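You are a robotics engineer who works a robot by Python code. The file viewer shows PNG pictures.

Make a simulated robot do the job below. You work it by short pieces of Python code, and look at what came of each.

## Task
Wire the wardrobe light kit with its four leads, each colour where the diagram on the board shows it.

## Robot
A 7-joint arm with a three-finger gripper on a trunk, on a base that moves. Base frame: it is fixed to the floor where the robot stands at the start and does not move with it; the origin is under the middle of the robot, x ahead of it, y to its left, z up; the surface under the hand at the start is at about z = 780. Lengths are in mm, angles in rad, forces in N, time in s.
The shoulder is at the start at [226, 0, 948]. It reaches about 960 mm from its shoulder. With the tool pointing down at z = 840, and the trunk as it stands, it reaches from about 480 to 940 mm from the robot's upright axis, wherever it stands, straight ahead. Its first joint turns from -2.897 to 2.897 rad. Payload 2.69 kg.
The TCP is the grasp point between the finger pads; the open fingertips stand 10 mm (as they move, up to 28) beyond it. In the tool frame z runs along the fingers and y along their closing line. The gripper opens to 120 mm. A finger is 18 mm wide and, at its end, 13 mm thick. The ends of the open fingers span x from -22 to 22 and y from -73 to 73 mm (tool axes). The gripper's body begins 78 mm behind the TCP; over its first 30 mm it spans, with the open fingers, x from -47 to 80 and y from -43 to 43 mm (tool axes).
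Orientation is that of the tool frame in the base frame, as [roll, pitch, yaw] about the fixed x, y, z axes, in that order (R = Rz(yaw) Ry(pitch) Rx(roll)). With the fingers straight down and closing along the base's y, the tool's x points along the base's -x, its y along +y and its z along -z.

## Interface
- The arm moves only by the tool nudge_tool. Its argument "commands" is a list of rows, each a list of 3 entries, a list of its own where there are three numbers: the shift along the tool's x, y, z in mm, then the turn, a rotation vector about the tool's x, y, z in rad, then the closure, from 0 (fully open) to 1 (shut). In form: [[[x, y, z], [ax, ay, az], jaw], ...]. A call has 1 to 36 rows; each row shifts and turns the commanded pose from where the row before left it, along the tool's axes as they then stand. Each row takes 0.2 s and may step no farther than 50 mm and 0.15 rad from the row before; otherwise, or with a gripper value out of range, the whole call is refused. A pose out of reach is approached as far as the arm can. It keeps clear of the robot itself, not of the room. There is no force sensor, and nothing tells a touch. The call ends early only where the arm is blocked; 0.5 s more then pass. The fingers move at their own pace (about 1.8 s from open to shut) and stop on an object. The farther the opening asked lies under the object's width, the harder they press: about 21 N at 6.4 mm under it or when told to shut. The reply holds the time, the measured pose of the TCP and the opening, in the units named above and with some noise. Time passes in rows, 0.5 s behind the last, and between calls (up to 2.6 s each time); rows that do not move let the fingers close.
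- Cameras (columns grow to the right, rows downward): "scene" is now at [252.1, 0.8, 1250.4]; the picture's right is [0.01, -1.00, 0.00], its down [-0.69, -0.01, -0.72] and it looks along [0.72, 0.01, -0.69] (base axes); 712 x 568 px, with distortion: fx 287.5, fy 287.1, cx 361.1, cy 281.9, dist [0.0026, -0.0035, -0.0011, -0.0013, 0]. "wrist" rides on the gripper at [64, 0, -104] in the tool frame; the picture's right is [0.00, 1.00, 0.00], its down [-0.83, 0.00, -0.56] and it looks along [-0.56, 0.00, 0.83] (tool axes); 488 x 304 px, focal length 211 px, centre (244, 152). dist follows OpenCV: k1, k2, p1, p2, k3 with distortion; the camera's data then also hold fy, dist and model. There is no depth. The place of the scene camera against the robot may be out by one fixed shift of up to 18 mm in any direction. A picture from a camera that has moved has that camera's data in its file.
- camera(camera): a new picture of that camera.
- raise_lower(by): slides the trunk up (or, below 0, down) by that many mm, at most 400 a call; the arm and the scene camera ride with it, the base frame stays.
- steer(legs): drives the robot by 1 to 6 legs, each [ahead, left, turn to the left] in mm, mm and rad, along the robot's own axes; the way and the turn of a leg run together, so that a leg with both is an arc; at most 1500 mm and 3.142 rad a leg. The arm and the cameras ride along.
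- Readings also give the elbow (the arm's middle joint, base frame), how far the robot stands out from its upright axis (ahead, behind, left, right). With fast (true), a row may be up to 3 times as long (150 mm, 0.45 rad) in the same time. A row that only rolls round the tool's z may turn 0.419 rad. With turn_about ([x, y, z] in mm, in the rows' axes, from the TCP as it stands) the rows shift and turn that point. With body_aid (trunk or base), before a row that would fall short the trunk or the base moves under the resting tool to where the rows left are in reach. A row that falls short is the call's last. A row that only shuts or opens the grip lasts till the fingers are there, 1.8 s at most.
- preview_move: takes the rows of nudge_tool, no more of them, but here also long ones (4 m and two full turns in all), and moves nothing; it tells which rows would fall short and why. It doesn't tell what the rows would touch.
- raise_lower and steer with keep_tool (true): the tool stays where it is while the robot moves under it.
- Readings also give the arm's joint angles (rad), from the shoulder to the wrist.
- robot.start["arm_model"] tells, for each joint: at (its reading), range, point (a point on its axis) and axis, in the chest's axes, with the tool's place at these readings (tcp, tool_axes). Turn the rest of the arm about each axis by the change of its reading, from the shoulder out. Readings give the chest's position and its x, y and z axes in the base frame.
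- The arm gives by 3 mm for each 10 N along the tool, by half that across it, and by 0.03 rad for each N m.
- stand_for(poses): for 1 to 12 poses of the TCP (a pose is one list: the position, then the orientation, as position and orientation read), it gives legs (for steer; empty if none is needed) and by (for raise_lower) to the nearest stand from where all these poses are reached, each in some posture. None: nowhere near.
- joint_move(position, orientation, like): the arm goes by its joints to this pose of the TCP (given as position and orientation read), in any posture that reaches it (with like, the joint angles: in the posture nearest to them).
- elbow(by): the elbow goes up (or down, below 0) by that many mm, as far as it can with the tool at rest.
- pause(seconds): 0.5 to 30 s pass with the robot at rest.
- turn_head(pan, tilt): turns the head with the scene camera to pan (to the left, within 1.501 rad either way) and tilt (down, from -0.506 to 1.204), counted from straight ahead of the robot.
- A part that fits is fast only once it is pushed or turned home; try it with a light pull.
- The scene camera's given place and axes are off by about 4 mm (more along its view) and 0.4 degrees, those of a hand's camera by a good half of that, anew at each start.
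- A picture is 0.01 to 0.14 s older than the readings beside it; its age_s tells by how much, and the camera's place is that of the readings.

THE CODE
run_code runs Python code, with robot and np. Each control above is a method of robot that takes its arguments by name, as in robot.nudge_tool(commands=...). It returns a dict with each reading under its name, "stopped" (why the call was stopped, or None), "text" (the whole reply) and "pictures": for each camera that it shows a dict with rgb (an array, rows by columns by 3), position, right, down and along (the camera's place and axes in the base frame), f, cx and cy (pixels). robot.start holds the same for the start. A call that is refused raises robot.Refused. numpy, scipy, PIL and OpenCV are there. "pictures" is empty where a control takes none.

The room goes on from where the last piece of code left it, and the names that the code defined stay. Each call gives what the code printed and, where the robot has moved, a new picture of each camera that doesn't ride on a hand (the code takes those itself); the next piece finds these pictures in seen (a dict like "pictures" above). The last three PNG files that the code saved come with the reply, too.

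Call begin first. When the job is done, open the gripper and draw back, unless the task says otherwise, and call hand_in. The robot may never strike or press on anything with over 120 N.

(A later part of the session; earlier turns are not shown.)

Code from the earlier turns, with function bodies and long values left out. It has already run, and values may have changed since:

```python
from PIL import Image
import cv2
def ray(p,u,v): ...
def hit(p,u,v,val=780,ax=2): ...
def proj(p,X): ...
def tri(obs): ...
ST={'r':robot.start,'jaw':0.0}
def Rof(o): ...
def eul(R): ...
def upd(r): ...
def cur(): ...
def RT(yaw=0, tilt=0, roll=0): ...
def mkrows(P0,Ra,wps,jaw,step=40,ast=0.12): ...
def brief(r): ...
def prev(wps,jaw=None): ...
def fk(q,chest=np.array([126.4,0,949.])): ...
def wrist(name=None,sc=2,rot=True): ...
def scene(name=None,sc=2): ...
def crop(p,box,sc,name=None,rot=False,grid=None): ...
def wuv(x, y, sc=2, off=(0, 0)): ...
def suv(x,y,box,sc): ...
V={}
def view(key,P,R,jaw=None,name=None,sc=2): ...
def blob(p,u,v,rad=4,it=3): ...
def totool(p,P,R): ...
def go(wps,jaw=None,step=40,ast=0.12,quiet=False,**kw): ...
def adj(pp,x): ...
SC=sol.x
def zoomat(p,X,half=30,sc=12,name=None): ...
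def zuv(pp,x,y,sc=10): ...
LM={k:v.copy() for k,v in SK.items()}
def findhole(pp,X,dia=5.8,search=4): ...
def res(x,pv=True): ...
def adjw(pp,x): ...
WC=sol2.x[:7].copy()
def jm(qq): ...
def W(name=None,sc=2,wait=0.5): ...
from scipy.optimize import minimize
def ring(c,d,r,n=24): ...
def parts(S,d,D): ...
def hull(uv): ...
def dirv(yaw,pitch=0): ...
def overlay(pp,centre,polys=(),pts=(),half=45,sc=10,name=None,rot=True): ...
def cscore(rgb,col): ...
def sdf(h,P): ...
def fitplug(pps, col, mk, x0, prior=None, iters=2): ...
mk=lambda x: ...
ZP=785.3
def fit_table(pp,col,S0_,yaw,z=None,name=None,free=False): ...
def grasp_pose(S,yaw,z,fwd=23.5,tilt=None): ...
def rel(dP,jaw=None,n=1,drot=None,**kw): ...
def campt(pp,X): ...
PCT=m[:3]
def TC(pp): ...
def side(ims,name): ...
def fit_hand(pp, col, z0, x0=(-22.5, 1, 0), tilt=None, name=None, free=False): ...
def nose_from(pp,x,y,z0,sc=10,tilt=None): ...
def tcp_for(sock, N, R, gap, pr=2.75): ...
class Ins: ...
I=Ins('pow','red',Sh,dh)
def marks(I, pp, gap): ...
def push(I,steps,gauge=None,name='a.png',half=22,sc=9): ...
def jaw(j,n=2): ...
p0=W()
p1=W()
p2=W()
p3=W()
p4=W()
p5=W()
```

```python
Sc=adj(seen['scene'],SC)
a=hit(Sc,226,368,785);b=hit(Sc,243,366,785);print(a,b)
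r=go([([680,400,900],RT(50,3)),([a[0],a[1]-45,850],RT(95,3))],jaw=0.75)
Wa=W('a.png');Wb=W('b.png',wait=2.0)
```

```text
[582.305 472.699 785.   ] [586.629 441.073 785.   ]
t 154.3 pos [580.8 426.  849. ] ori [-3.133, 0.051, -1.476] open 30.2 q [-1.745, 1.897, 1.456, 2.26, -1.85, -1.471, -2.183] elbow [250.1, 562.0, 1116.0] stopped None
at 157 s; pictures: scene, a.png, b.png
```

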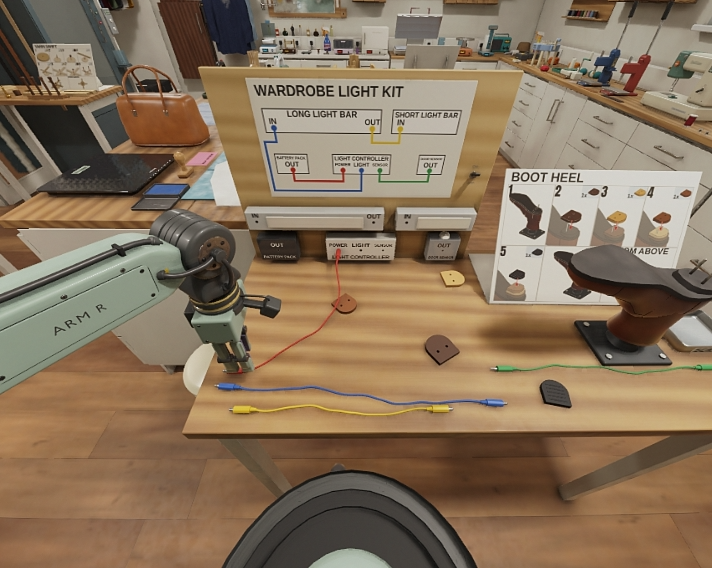

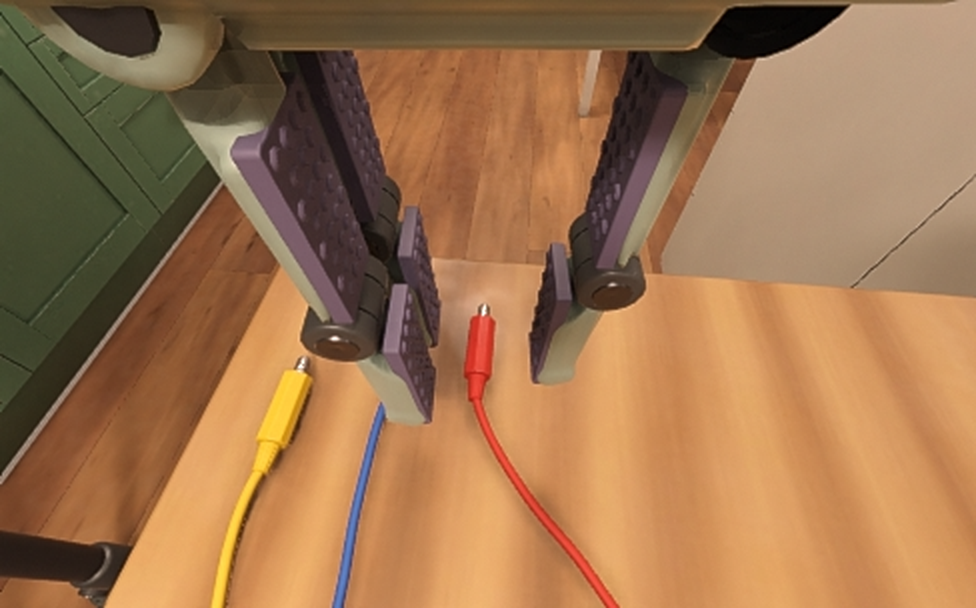

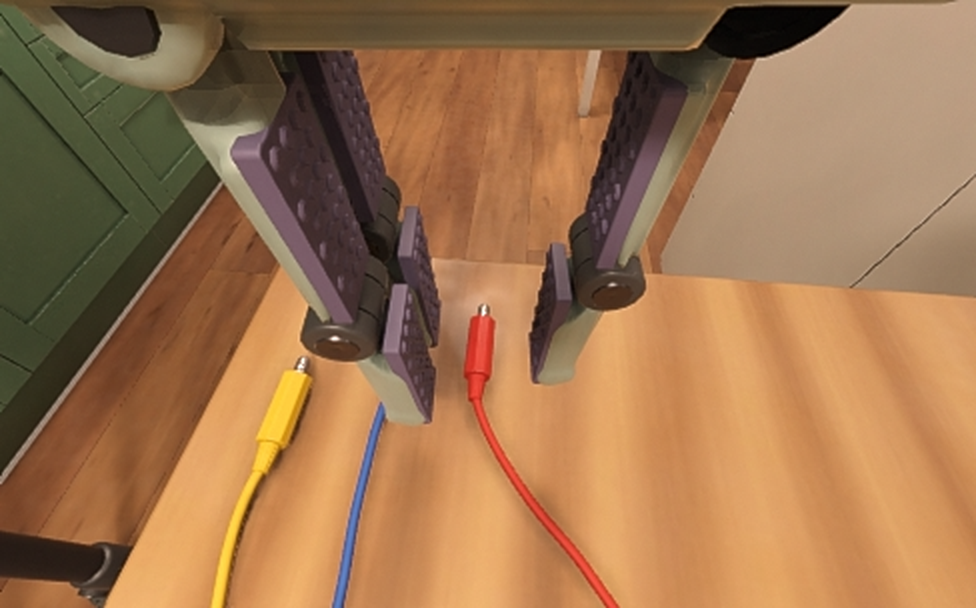

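```python
TILT=3
S,yaw=fit_table(Wb,'red',hit(Wb,*wuv(483,320),ZP),91)
print('blue cable',hit(Wb,*wuv(380,415),782))
ST['jaw']=0.82
r=go([grasp_pose(S,yaw,824,fwd=23.5)],step=15)
Wb=W('a.png');S,yaw=fit_table(Wb,'red',S,yaw,name='b.png')
print('blue',fit_table(V['r1'] if False else dict(adjw(V['r1'],WC),tcp=V['r1']['tcp']),'blue',hit(adjw(V['r1'],WC),*wuv(226,290),ZP),90,free=True))
```

```text
fit [577.799 465.451  90.808] rms 0.102 shoulder in tool [-36.444   0.135  65.804] dir [-0.996 -0.076  0.05 ]
blue cable [541.486 419.449 782.   ]
t 157.8 pos [579.  442.8 822.6] ori [3.138, 0.05, -1.554] open 20.9 q [-1.758, 1.864, 1.525, 2.25, -1.787, -1.45, -2.073] elbow [248.2, 563.7, 1103.4] stopped None
fit [579.263 465.635  90.893] rms 0.107 shoulder in tool [-21.026  -0.609  38.598] dir [-0.999 -0.001  0.05 ]
fit [547.402 471.746  86.556  27.198   5.685] rms 0.069 shoulder in tool [-73.103 140.504  91.071] dir [-0.998 -0.065 -0.002]
blue (array([547.402, 471.746, 785.3  ]), np.float64(86.55590640717553))
at 158 s; pictures: scene, a.png, b.png
```

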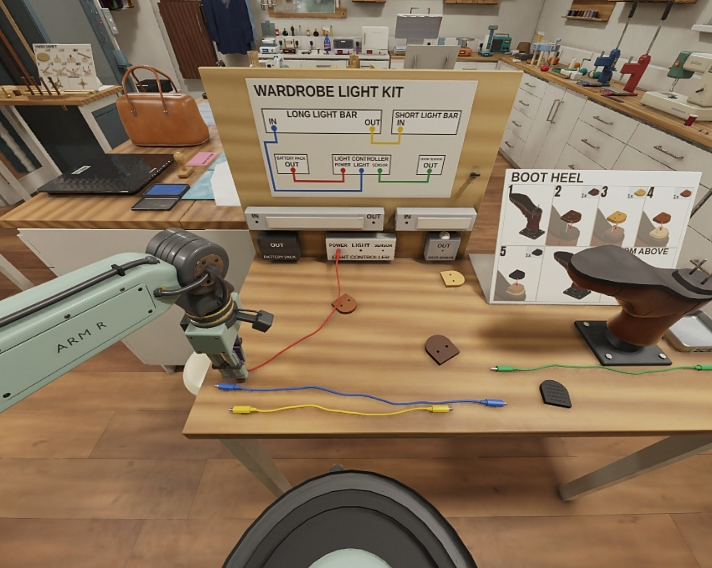

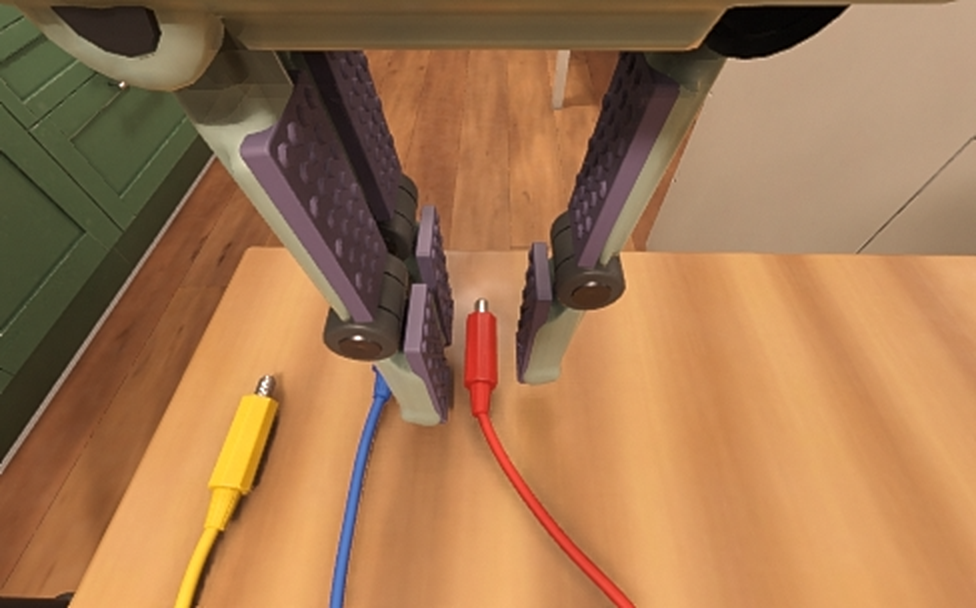

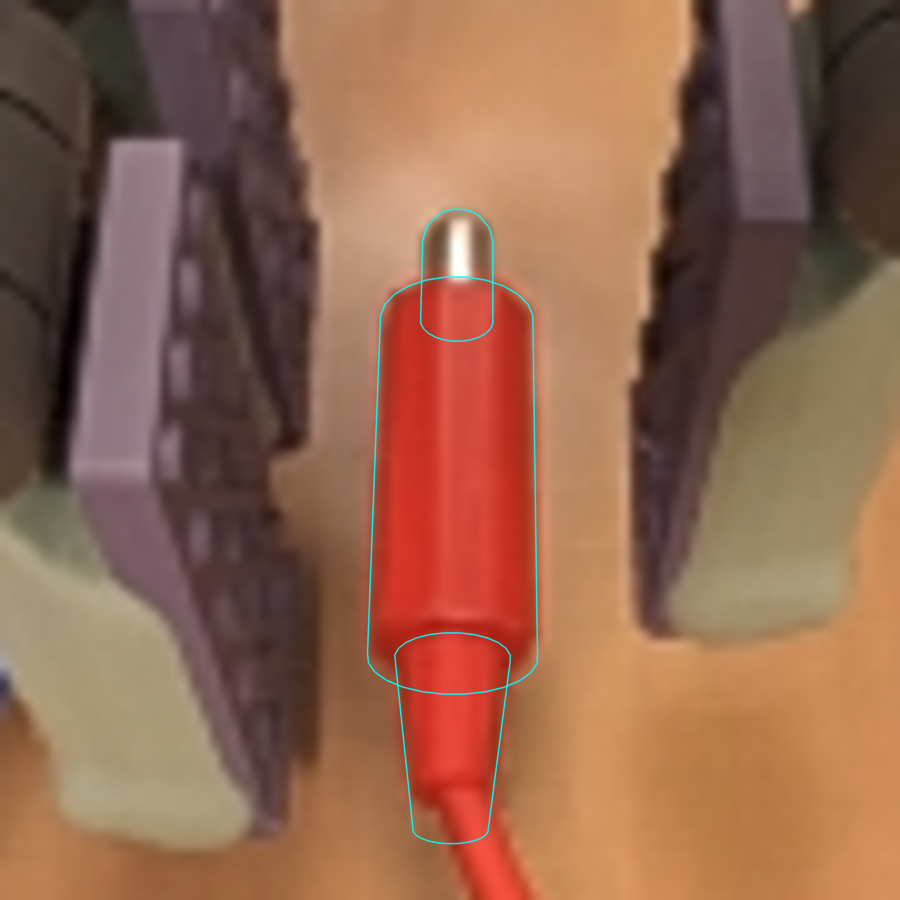

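```python
def Z0(col): 
    t=np.radians(TILT);return (28*np.cos(t)+22*np.sin(t)-(ZPC[col]-779.9))/np.cos(t)
ZPC={'red':785.4,'blue':785.4,'yellow':785.4,'green':785.4}
def ztcp(pp):
    P,R=pp['tcp'];return 0.5*(P[2]+(pp['position']-R@PCT)[2])
def descend(col,pp,xs=-22.6,maxcorr=6):
    zc=779.9+28*np.cos(np.radians(TILT))+22*np.sin(np.radians(TILT))
    for target in (3.0,):
        h=ztcp(pp)-zc
        S_,d_,_=fit_hand(pp,col,Z0(col)+h,x0=(xs+h*0.05,0.3,0))
        P,R=cur();t=np.radians(TILT)
        want=np.array([xs,0.4,Z0(col)-xs*np.tan(t)])
        dv=R@(S_-want);dv[2]=-(h-target)
        assert np.linalg.norm(dv[:2])<maxcorr,dv
        dyaw=np.arctan2(d_[1],-d_[0])
        print('corr',dv,'dyaw',np.degrees(dyaw))
        rel(dv,n=3)
    last=None;stalls=0
    for i in range(8):
        pp=W();S_,d_,im=fit_hand(pp,col,Z0(col));c=TC(pp);v=proj(c,S_)[1]
        print('  z',round(ztcp(pp),2),'v',round(v,2))
        if last is not None and v-last<0.45 and ztcp(pp)<zc+1.6: break
        last=v;rel([0,0,-1.2])
    return pp,S_,d_,im
pp,S_,d_,im=descend('red',Wb);im.save('a.png')
```

```text
hand fit [-21.317   1.117  -0.059] rms 0.108 S [-21.317   1.117  38.6  ] uv [246.856 143.343] [247.268 109.581]
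corr [ -0.729  -0.606 -10.837] dyaw -0.05862404449719478
hand fit [-20.614  -0.131  -0.08 ] rms 0.160 S [-20.614  -0.131  24.726] uv [245.332 152.798] [245.605 117.156]
  z 814.35 v 152.8
hand fit [-21.412  -0.129  -0.104] rms 0.149 S [-21.412  -0.129  24.768] uv [245.328 153.709] [245.619 118.31 ]
  z 812.8 v 153.71
hand fit [-22.099  -0.103  -0.127] rms 0.126 S [-22.099  -0.103  24.804] uv [245.361 154.487] [245.672 119.297]
  z 811.45 v 154.49
hand fit [-22.867   0.833  -0.428] rms 0.116 S [-22.867   0.833  24.844] uv [246.681 155.353] [247.388 120.393]
  z 809.7 v 155.35
hand fit [-23.289   0.838  -0.366] rms 0.109 S [-23.289   0.838  24.866] uv [246.682 155.826] [247.34  120.992]
  z 809.6 v 155.83
hand fit [-23.38    0.834  -0.267] rms 0.106 S [-23.38    0.834  24.871] uv [246.677 155.928] [247.257 121.12 ]
  z 809.55 v 155.93
at 165 s; pictures: scene, a.png
```

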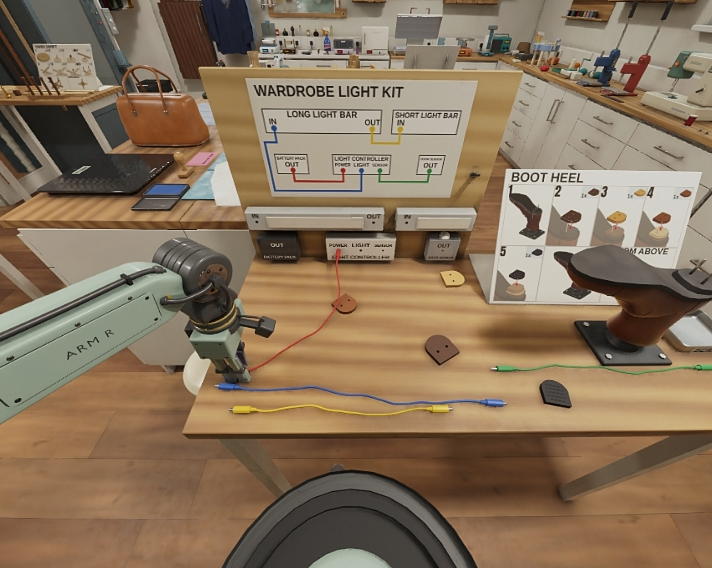

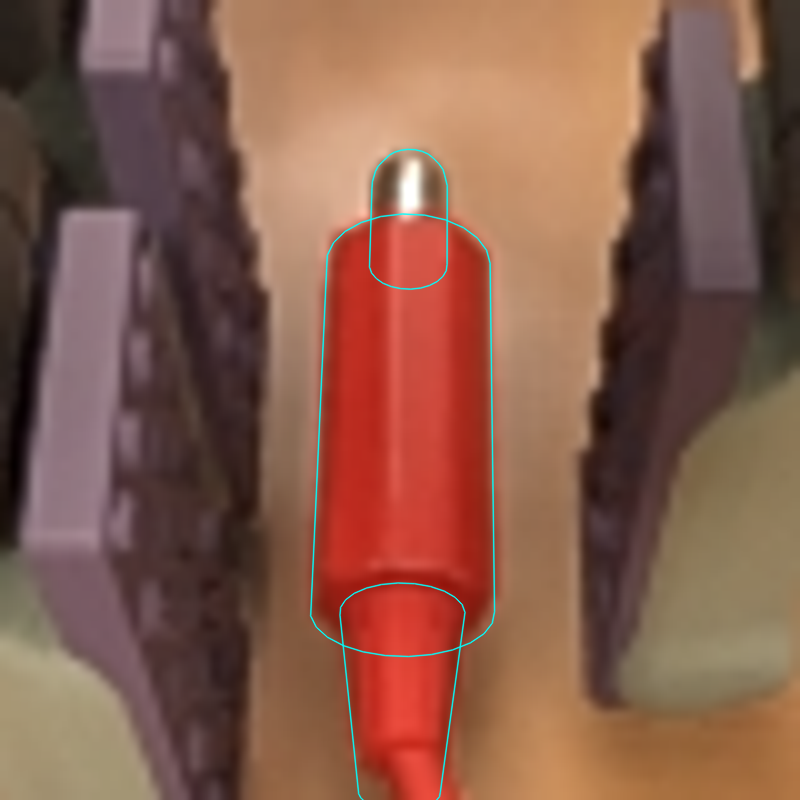

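```python
P,R=cur();f=-R[:,0].copy();f[2]=0
rel([0,0,2.4]);rel(f*0.7);rel([0,0,-1.3])
Wc=W();Sc_,dc_,i0=fit_hand(Wc,'red',Z0('red'))
def grip():
    r=upd(robot.nudge_tool(commands=[[[0,0,0],[0,0,0],0.87],[[0,0,0],[0,0,0],1.0],[[0,0,0],[0,0,0],1.0]]));ST['jaw']=1.0;print('opening',r['opening'])
grip()
rel([0,0,30],n=4)
Wf=W();print(ST['r']['opening'])
Sh,dh,i2=fit_hand(Wf,'red',Z0('red'))
side([i0,i2,overlay(TC(Wf),Sh-dh*12,half=40)],'a.png')
```

```text
hand fit [-22.832  -0.081  -0.038] rms 0.107 S [-22.832  -0.081  24.842] uv [245.386 155.313] [245.632 120.342]
opening 11.9
0.0
hand fit [ 42.974 -10.064 -34.509] rms 0.353 S [ 42.974 -10.064  21.393] uv [226.798  54.8  ] [258.886   0.81 ]
at 170 s; pictures: scene
```

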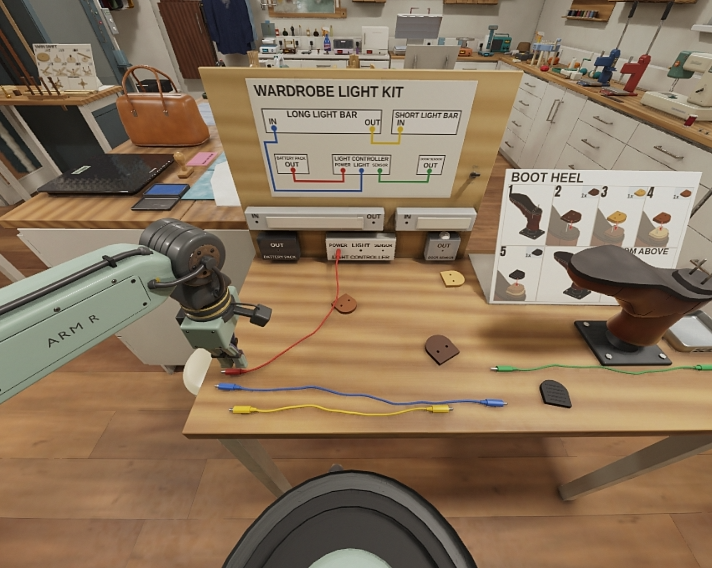

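```python
jaw(0.82)
Wb=W('a.png');
S,yaw=fit_table(Wb,'red',S,yaw,name='b.png')
```

```text
fit [576.028 468.761  91.432] rms 0.088 shoulder in tool [-23.897   1.23   54.467] dir [-0.999  0.008  0.05 ]
at 171 s; pictures: scene, a.png, b.png
```

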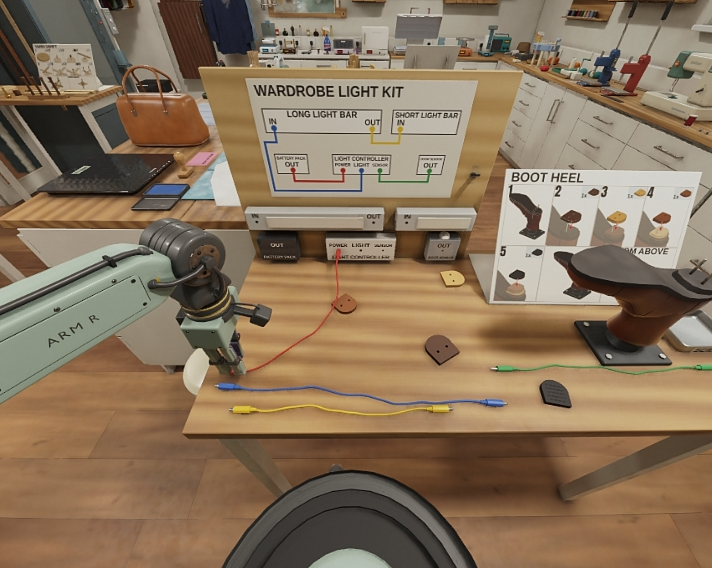

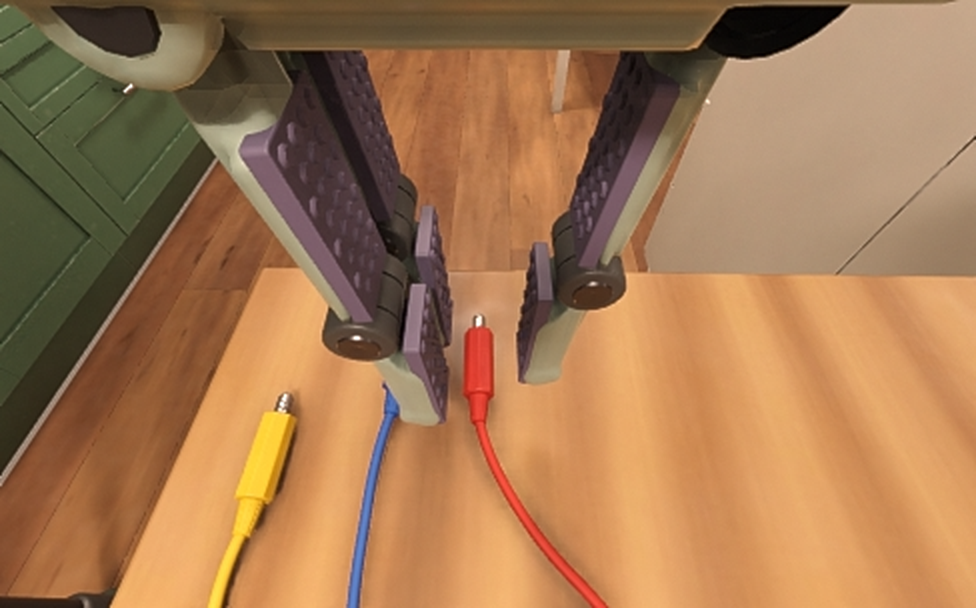

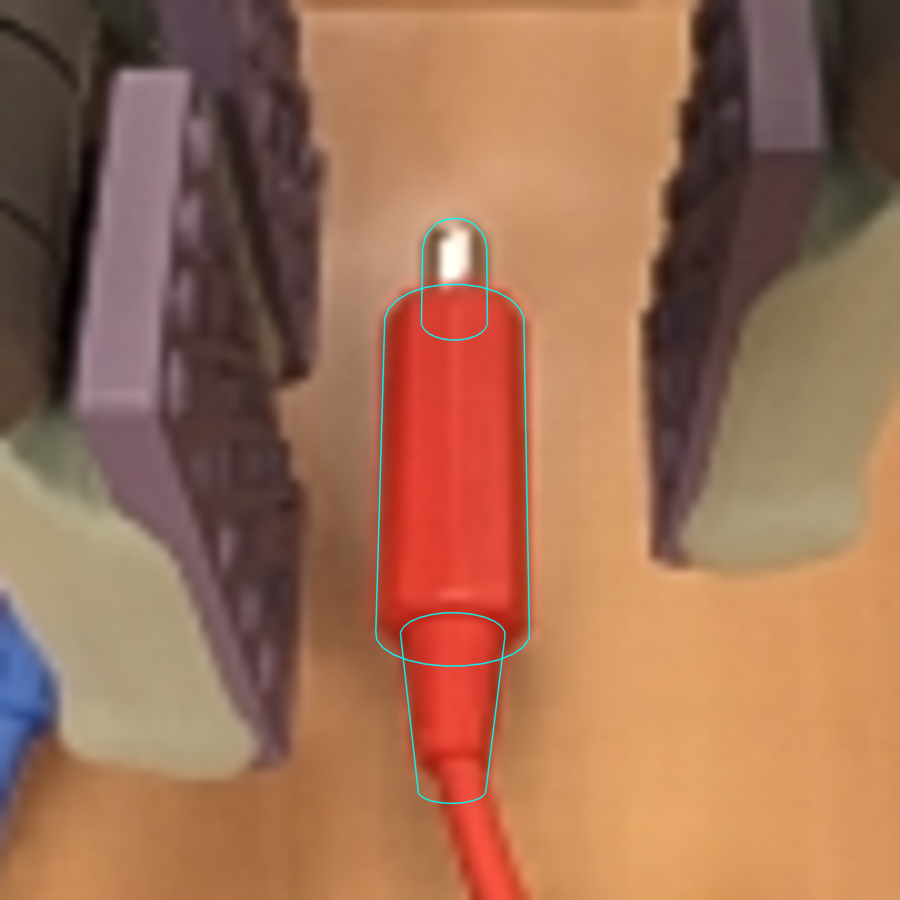

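```python
TILT=2
ST['jaw']=0.85
r=go([grasp_pose(S,yaw,824,fwd=23)],step=10)
Wb=W()
pp,S_,d_,im=descend('red',Wb,xs=-22.0)
side([im,overlay(TC(pp),S_-d_*12,half=80,sc=5)],'a.png')
```

```text
t 171.8 pos [575.3 444.6 824.2] ori [3.137, 0.036, -1.546] open 17.7 q [-1.77, 1.852, 1.524, 2.246, -1.791, -1.454, -2.065] elbow [242.3, 563.7, 1099.8] stopped None
hand fit [-22.1     0.158  -0.23 ] rms 0.095 S [-22.1     0.158  39.714] uv [245.572 143.461] [245.948 109.728]
corr [  0.154   0.669 -12.678] dyaw -0.23033045010871908
hand fit [-19.796   1.388  -0.116] rms 0.123 S [-19.796   1.388  23.956] uv [247.53  152.439] [248.1   116.096]
  z 811.73 v 152.44
hand fit [-20.554   1.364  -0.166] rms 0.115 S [-20.554   1.364  23.983] uv [247.483 153.321] [248.084 117.211]
  z 810.88 v 153.32
hand fit [-21.292   1.375  -0.225] rms 0.116 S [-21.292   1.375  24.008] uv [247.488 154.176] [248.135 118.289]
  z 809.23 v 154.18
hand fit [-21.91    1.295  -0.255] rms 0.100 S [-21.91    1.295  24.03 ] uv [247.365 154.888] [248.017 119.187]
  z 808.87 v 154.89
hand fit [-22.016   1.284  -0.166] rms 0.100 S [-22.016   1.284  24.034] uv [247.347 155.009] [247.928 119.339]
  z 808.77 v 155.01
at 177 s; pictures: scene, a.png
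```

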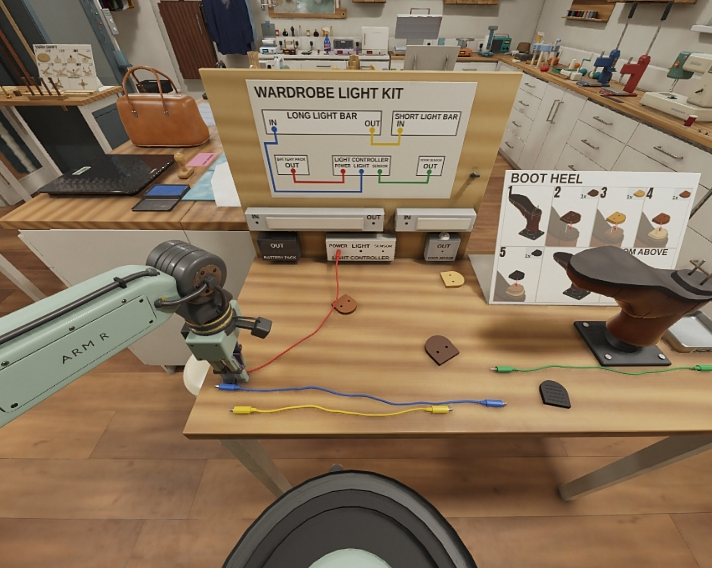

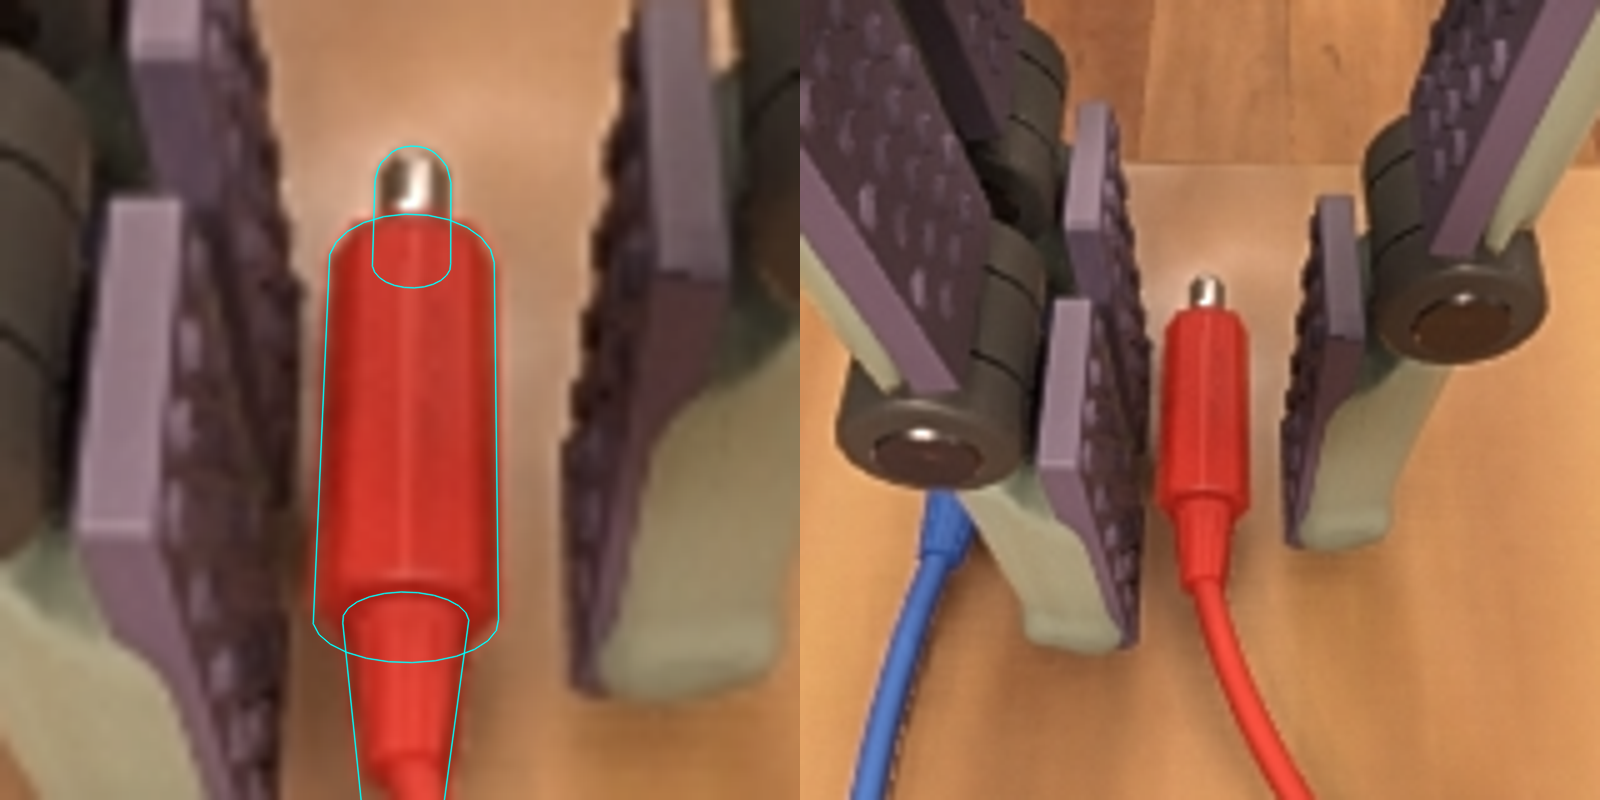

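```python
rel([0,0,-0.5])
grip()
Wd=W(wait=1.0);print(ST['r']['opening'],ztcp(Wd))
S1_,d1_,i1=fit_hand(Wd,'red',Z0('red'))
rel([0,0,10],n=5)
Wf=W(wait=1.0);print(ST['r']['opening'])
side([overlay(TC(p_),S_-d_*12,half=40) for p_ in (Wd,Wf)],'a.png')
if ST['r']['opening']>5: Sh,dh,i2=fit_hand(Wf,'red',Z0('red'),name='b.png')
```

```text
opening 12.1
12.1 808.3704686368674
hand fit [-22.221   0.184  -0.056] rms 0.146 S [-22.221   0.184  24.041] uv [245.776 155.244] [246.078 119.635]
12.1
hand fit [-22.134   0.164  -0.078] rms 0.146 S [-22.134   0.164  24.038] uv [245.749 155.145] [246.065 119.51 ]
at 182 s; pictures: scene, a.png, b.png
```

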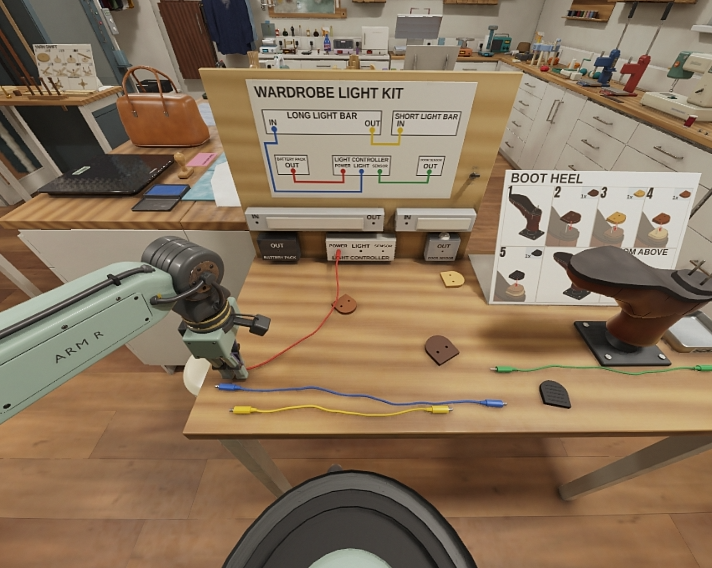

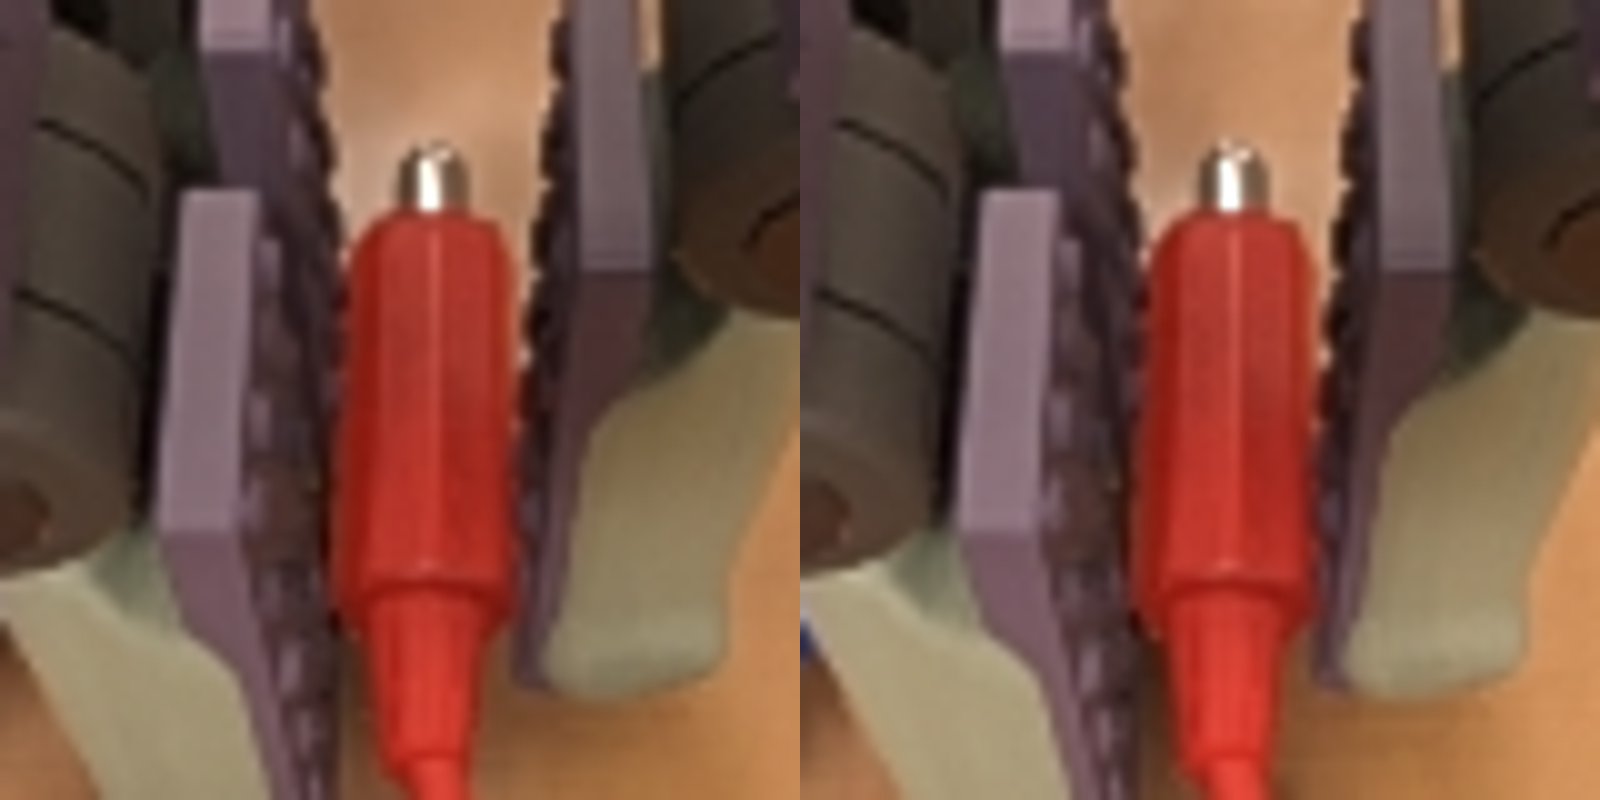

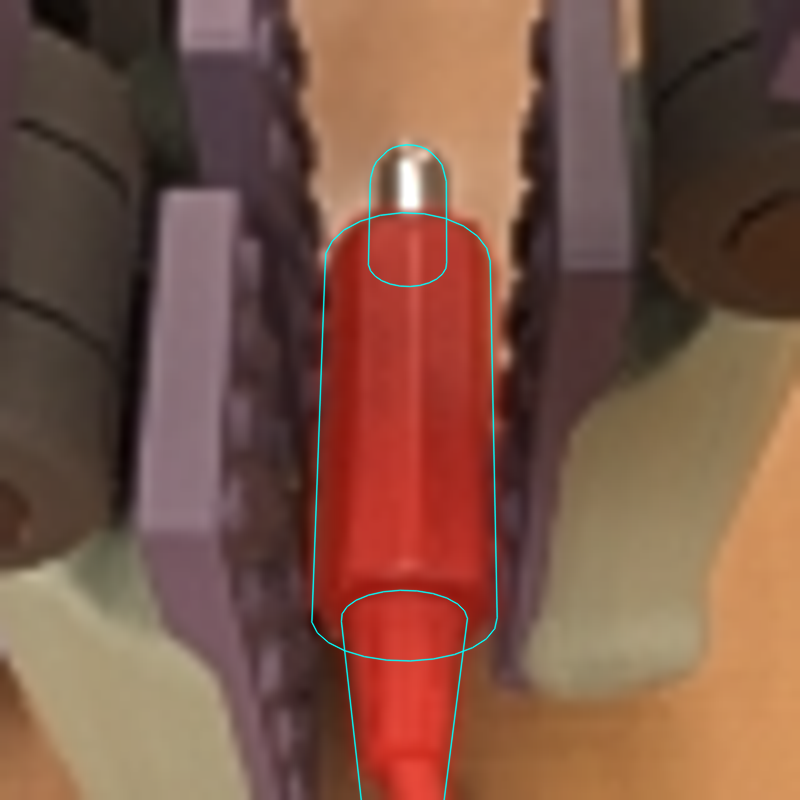

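```python
def approach(sock,col,Sh,dh,via,gap=30):
    global I
    I=Ins(sock,col,Sh,dh)
    yawh=np.degrees(np.arctan2(dh[1],-dh[0]))
    Rin=RT(-yawh,TILT);Pt=tcp_for(LM[sock],I.N,Rin,gap,I.D['pr'])
    r=go(via+[(Pt+[0,0,15],Rin),(Pt,Rin)],step=20,ast=0.08)
    return r
r=approach('bat','red',Sh,dh,[([610,440,860],RT(91,2)),([720,430,880],RT(60,2)),([790,425,880],RT(10,2))])
pp=I.look(find=False);print(ST['r']['opening'])
Image.fromarray(pp['rgb']).resize((976,608),Image.LANCZOS).rotate(180).save('a.png')
overlay(TC(pp),I.Sh+I.dh*12,parts(I.Sh,I.dh,I.D),name='b.png');
```

```text
t 187.8 pos [834.9 425.3 850. ] ori [3.138, 0.029, 3.135] open 12.1 q [-1.068, 1.723, 1.527, 1.414, -1.7, -1.609, -0.347] elbow [478.7, 514.7, 1054.5] stopped None
12.1
at 188 s; pictures: scene, a.png, b.png
```

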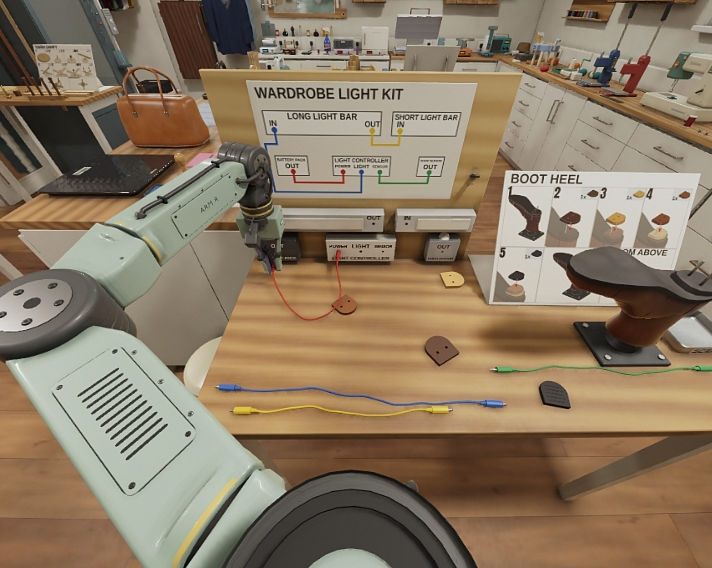

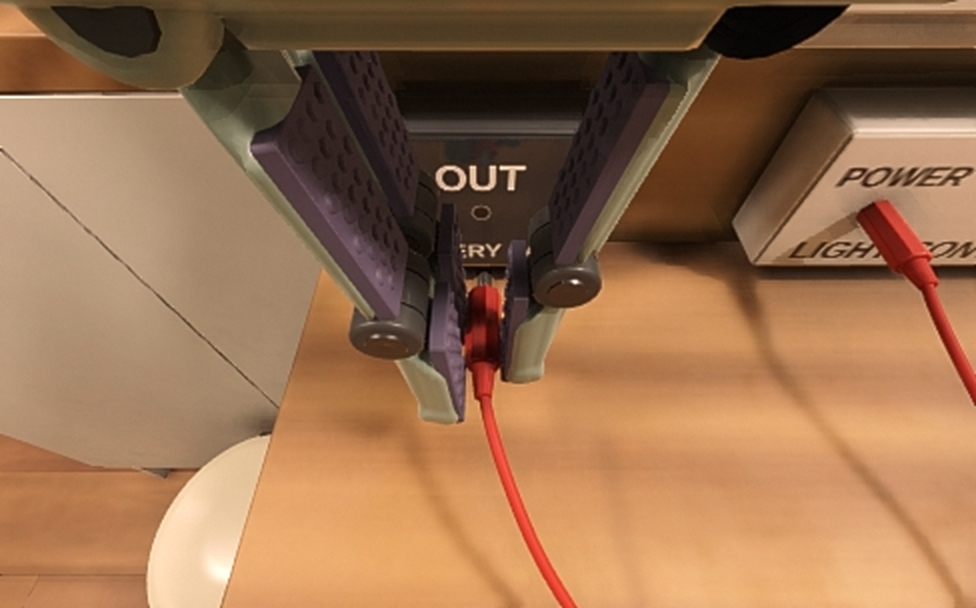

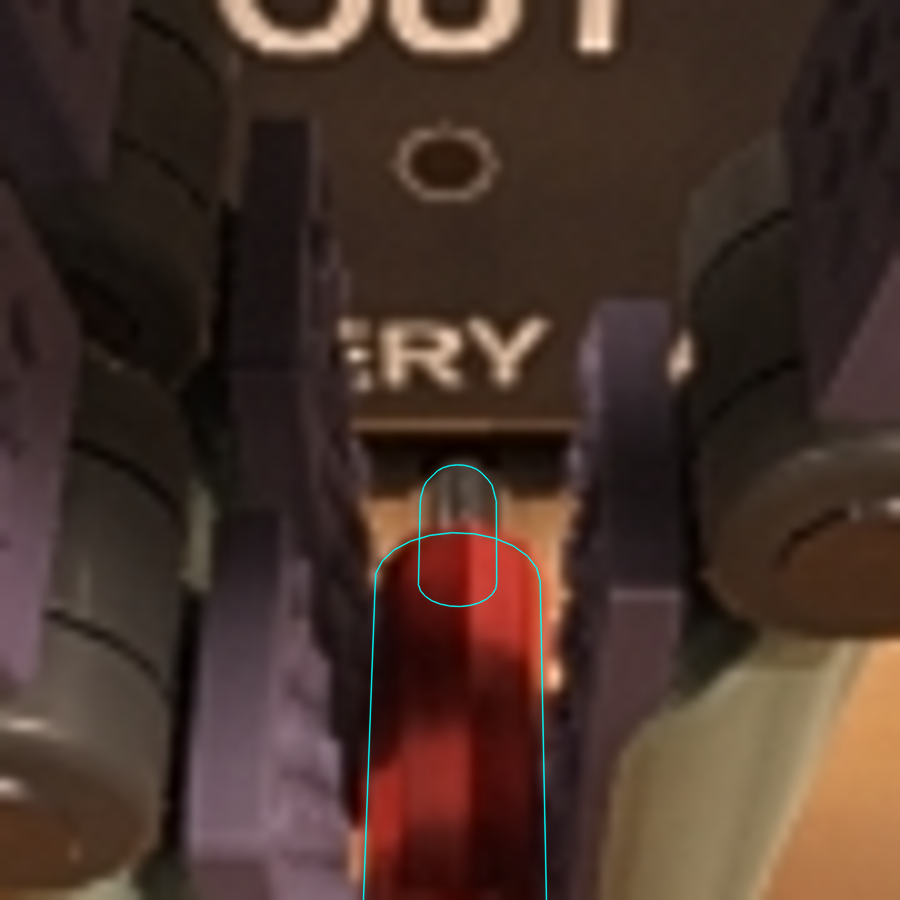

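```python
from scipy.ndimage import map_coordinates
def findring(pp,X,r=3.65):
    g=cv2.GaussianBlur(pp['rgb'].astype(np.float32).mean(2),(0,0),0.6);t=np.linspace(0,2*np.pi,40,endpoint=False)
    def sc(a):
        def m(rr):
            uv=proj(pp,X+np.stack([0*t,a[0]+rr*np.cos(t),a[1]+rr*np.sin(t)],1));return np.sqrt(map_coordinates(g,[uv[:,1],uv[:,0]],order=3,prefilter=False).clip(0)).mean()
        return -(m(r)-0.5*m(r-1.6)-0.5*m(r+1.6))
    best=min(((sc((a,b)),a,b) for a in np.arange(-4,4.1,0.7) for b in np.arange(-4,4.1,0.7)))
    so=minimize(sc,best[1:],method='Nelder-Mead',options=dict(xatol=0.01,fatol=1e-5,initial_simplex=np.array(best[1:])+np.array([[0,0],[.4,0],[0,.4]])))
    return proj(pp,X+[0,*so.x])
def look(s,find=True):
    pp=W();e=dict(pp=pp,c=s.c.copy(),uv=None)
    if find: e['uv']=findring(pp,LM['bat']) if s.sock=='bat' else findhole(pp,LM[s.sock],dia=2*s.D['pr']+0.5,search=4)
    s.log.append(e);return pp
Ins.look=look
I.log[-1]['uv']=findring(pp,LM['bat']);I.est()
def servo(I,gap,last=None):
    d=I.H-I.Nw;d[0]-=I.D['pr']+gap
    assert abs(d[1])<5 and abs(d[2])<5,d
    print('--> move',d);I.move(d,n=3);pp=I.look();I.est(last);return pp
def showI(I,name='a.png'):
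    pp=I.log[-1]['pp'];gap=I.H[0]-I.Nw[0]-I.D['pr']
    a=overlay(TC(pp),I.Sh+I.dh*(I.D['pin']-2),parts(I.Sh,I.dh,I.D),pts=[marks(I,pp,gap)],half=25,sc=16)
    b=overlay(TC(pp),I.Sh+I.dh*(I.D['pin']-2),half=25,sc=16);side([a,b],name)
servo(I,18);servo(I,10);servo(I,5);showI(I)
```

```text
nose [864.648 424.81  826.859] tipgap 30.101719354905867 dir [ 1.    -0.005 -0.004] P0 cam/tcp [834.244 424.035 850.535] [834.8 425.3 849.9]
hole on plane
 [[897.5   425.81  829.152]]
hole-nose (plane) [32.852  1.     2.293]
--> move [12.102  1.     2.293]
nose [876.669 425.55  829.03 ] tipgap 18.080834174527922 dir [ 1.    -0.005 -0.004] P0 cam/tcp [834.302 423.845 850.062] [834.599 424.95  850.154]
hole on plane
 [[897.5   425.568 828.943]
 [897.5   425.579 828.017]]
tri [890.061 425.443 835.756] 0.0 hole-nose [13.392 -0.107  6.725]
hole-nose (plane) [20.831  0.03  -1.014]
--> move [ 8.081  0.03  -1.014]
nose [884.82  425.437 828.22 ] tipgap 9.929918271424981 dir [ 1.    -0.005 -0.004] P0 cam/tcp [834.337 423.717 850.381] [834.705 424.79  850.243]
hole on plane
 [[897.5   425.419 829.21 ]
 [897.5   425.433 828.292]
 [897.5   425.588 827.841]]
tri [890.517 425.359 835.592] 0.2 hole-nose [ 5.697 -0.078  7.372]
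hole-nose (plane) [12.68   0.151 -0.379]
--> move [ 4.93   0.151 -0.379]
nose [889.909 425.591 828.118] tipgap 4.840863567957626 dir [ 1.    -0.005 -0.004] P0 cam/tcp [834.532 423.963 850.692] [834.826 424.548 850.482]
hole on plane
 [[897.5   425.422 829.635]
 [897.5   425.436 828.736]
 [897.5   425.59  828.296]
 [897.5   425.091 827.788]]
tri [890.241 425.269 836.301] 0.4 hole-nose [ 0.332 -0.322  8.183]
hole-nose (plane) [ 7.591 -0.501 -0.33 ]
at 193 s; pictures: scene, a.png
```

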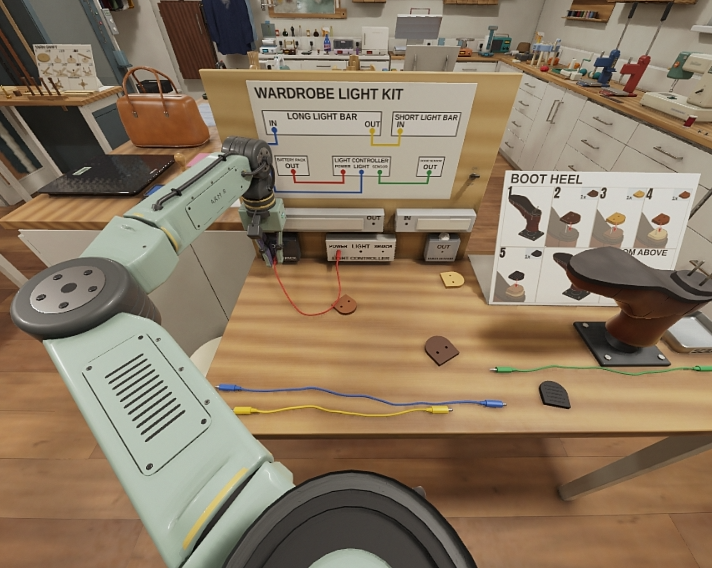

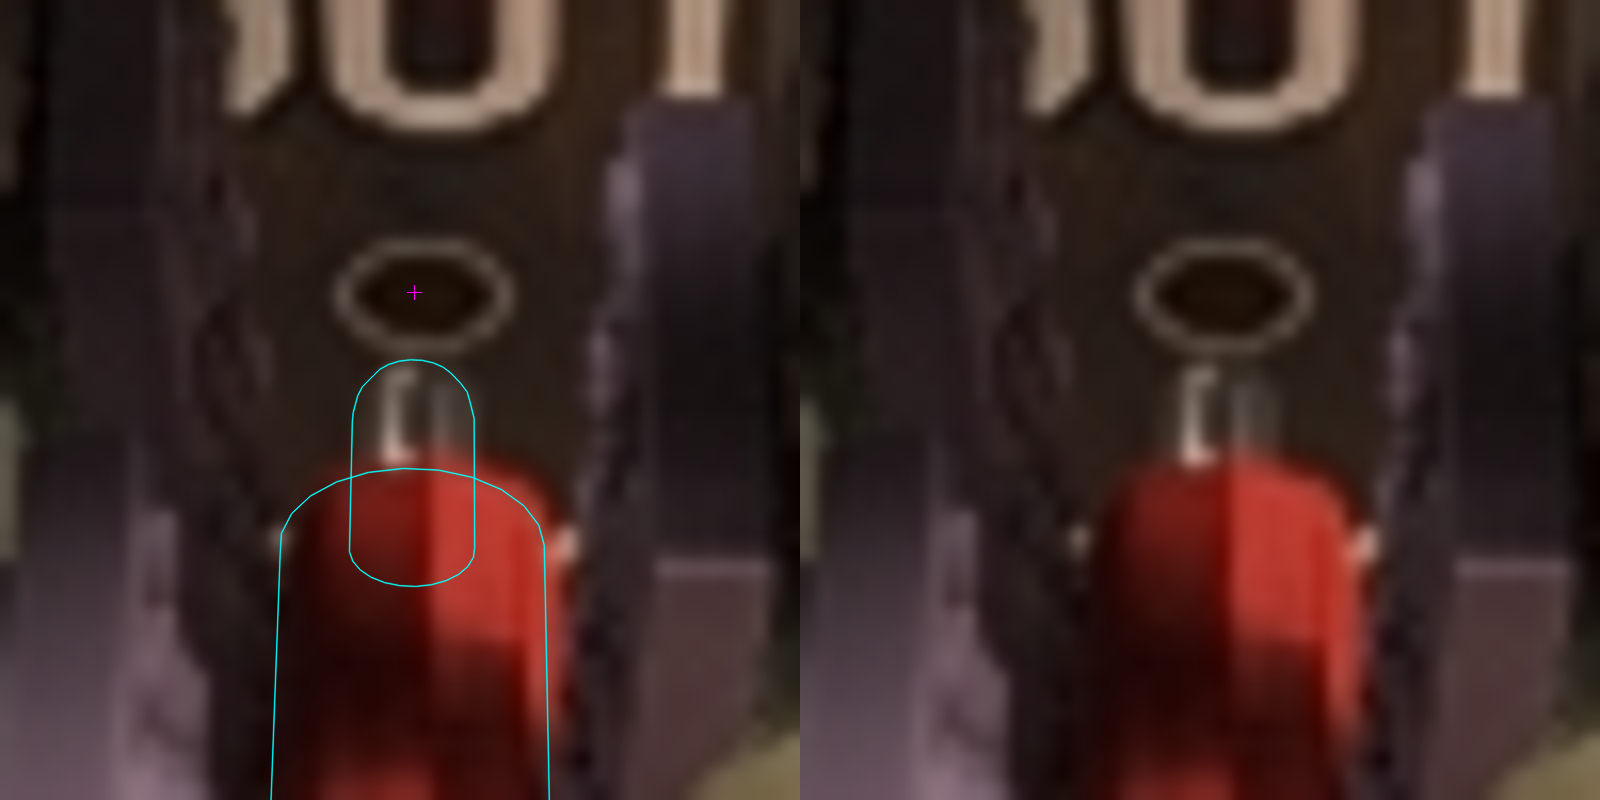

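```python
push(I,[[2,-0.25,-0.4],[2,0,-0.15],[1.5,0,-0.1],[1.5,0,-0.1],[2,0,-0.1]])
```

```text
cmd [27.112  0.93   0.501] tcp [862.9 422.9 850.9] cam-derived [862.707 424.061 852.411] open 12.1 gauge None
cmd [29.112  0.93   0.351] tcp [863.5 424.5 851.9] cam-derived [863.908 425.165 851.811] open 12.1 gauge None
cmd [30.612  0.93   0.251] tcp [865.  425.2 852.6] cam-derived [865.303 424.172 851.307] open 12.1 gauge None
cmd [32.112  0.93   0.151] tcp [866.7 424.3 852.2] cam-derived [867.299 424.284 852.203] open 12.1 gauge None
cmd [34.112  0.93   0.051] tcp [866.9 424.5 852.1] cam-derived [868.103 423.68  852.605] open 12.1 gauge None
at 198 s; pictures: scene, a.png
```

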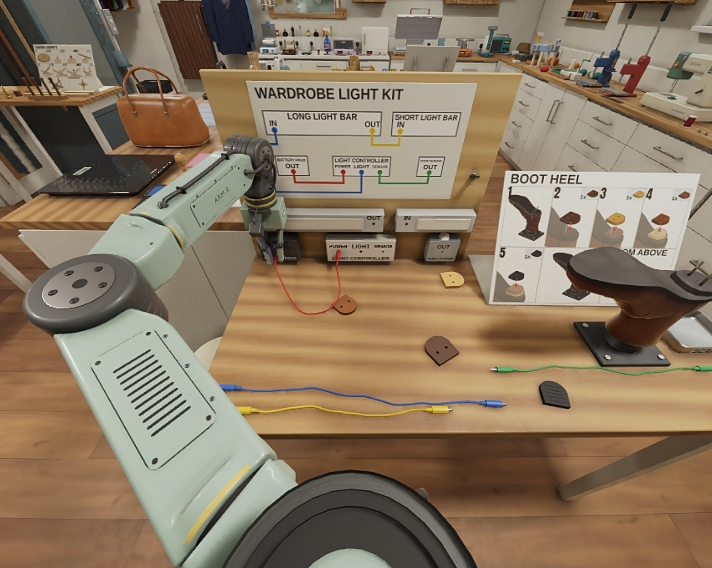

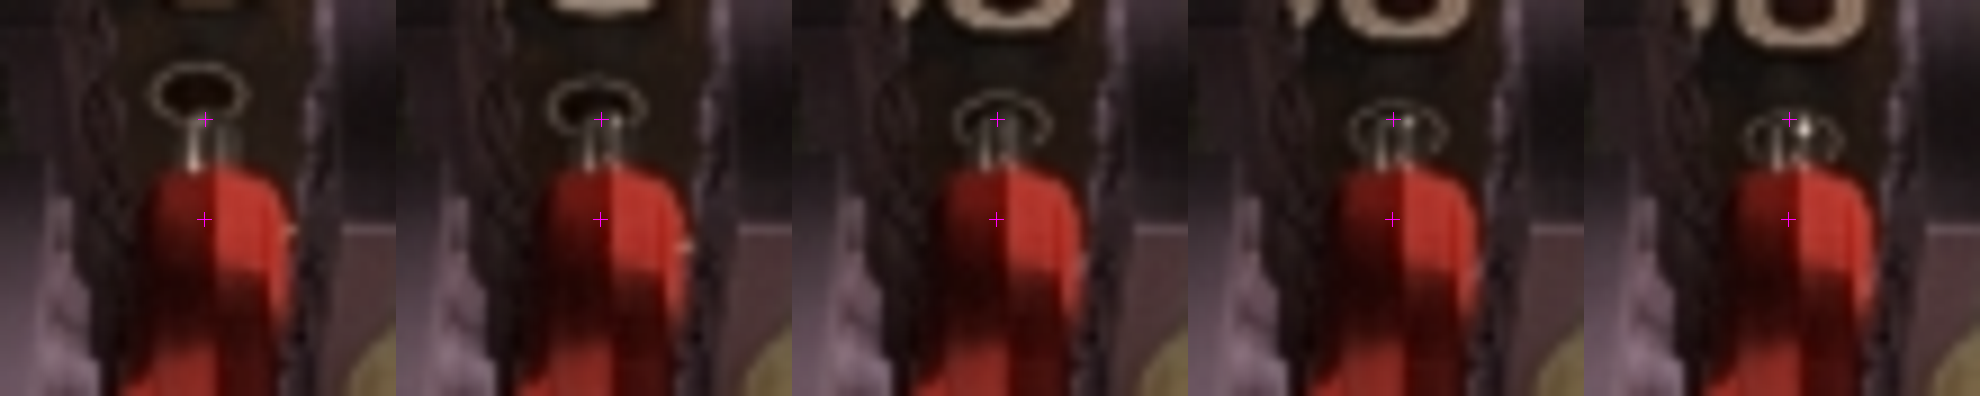

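```python
push(I,[1.5,1.5,1.5,1.5,1.5])
```

```text
cmd [35.612  0.93   0.051] tcp [868.  424.9 852.6] cam-derived [869.491 425.184 852.2  ] open 12.1 gauge None
cmd [37.112  0.93   0.051] tcp [868.5 425.  852.7] cam-derived [870.579 424.778 852.796] open 12.1 gauge None
cmd [38.612  0.93   0.051] tcp [870.  425.  852.6] cam-derived [870.963 424.678 852.889] open 12.1 gauge None
cmd [40.112  0.93   0.051] tcp [870.4 425.  852.6] cam-derived [872.161 425.968 852.19 ] open 12.1 gauge None
cmd [41.612  0.93   0.051] tcp [872.  425.2 852.2] cam-derived [873.467 425.472 852.392] open 12.1 gauge None
at 204 s; pictures: scene, a.png
```

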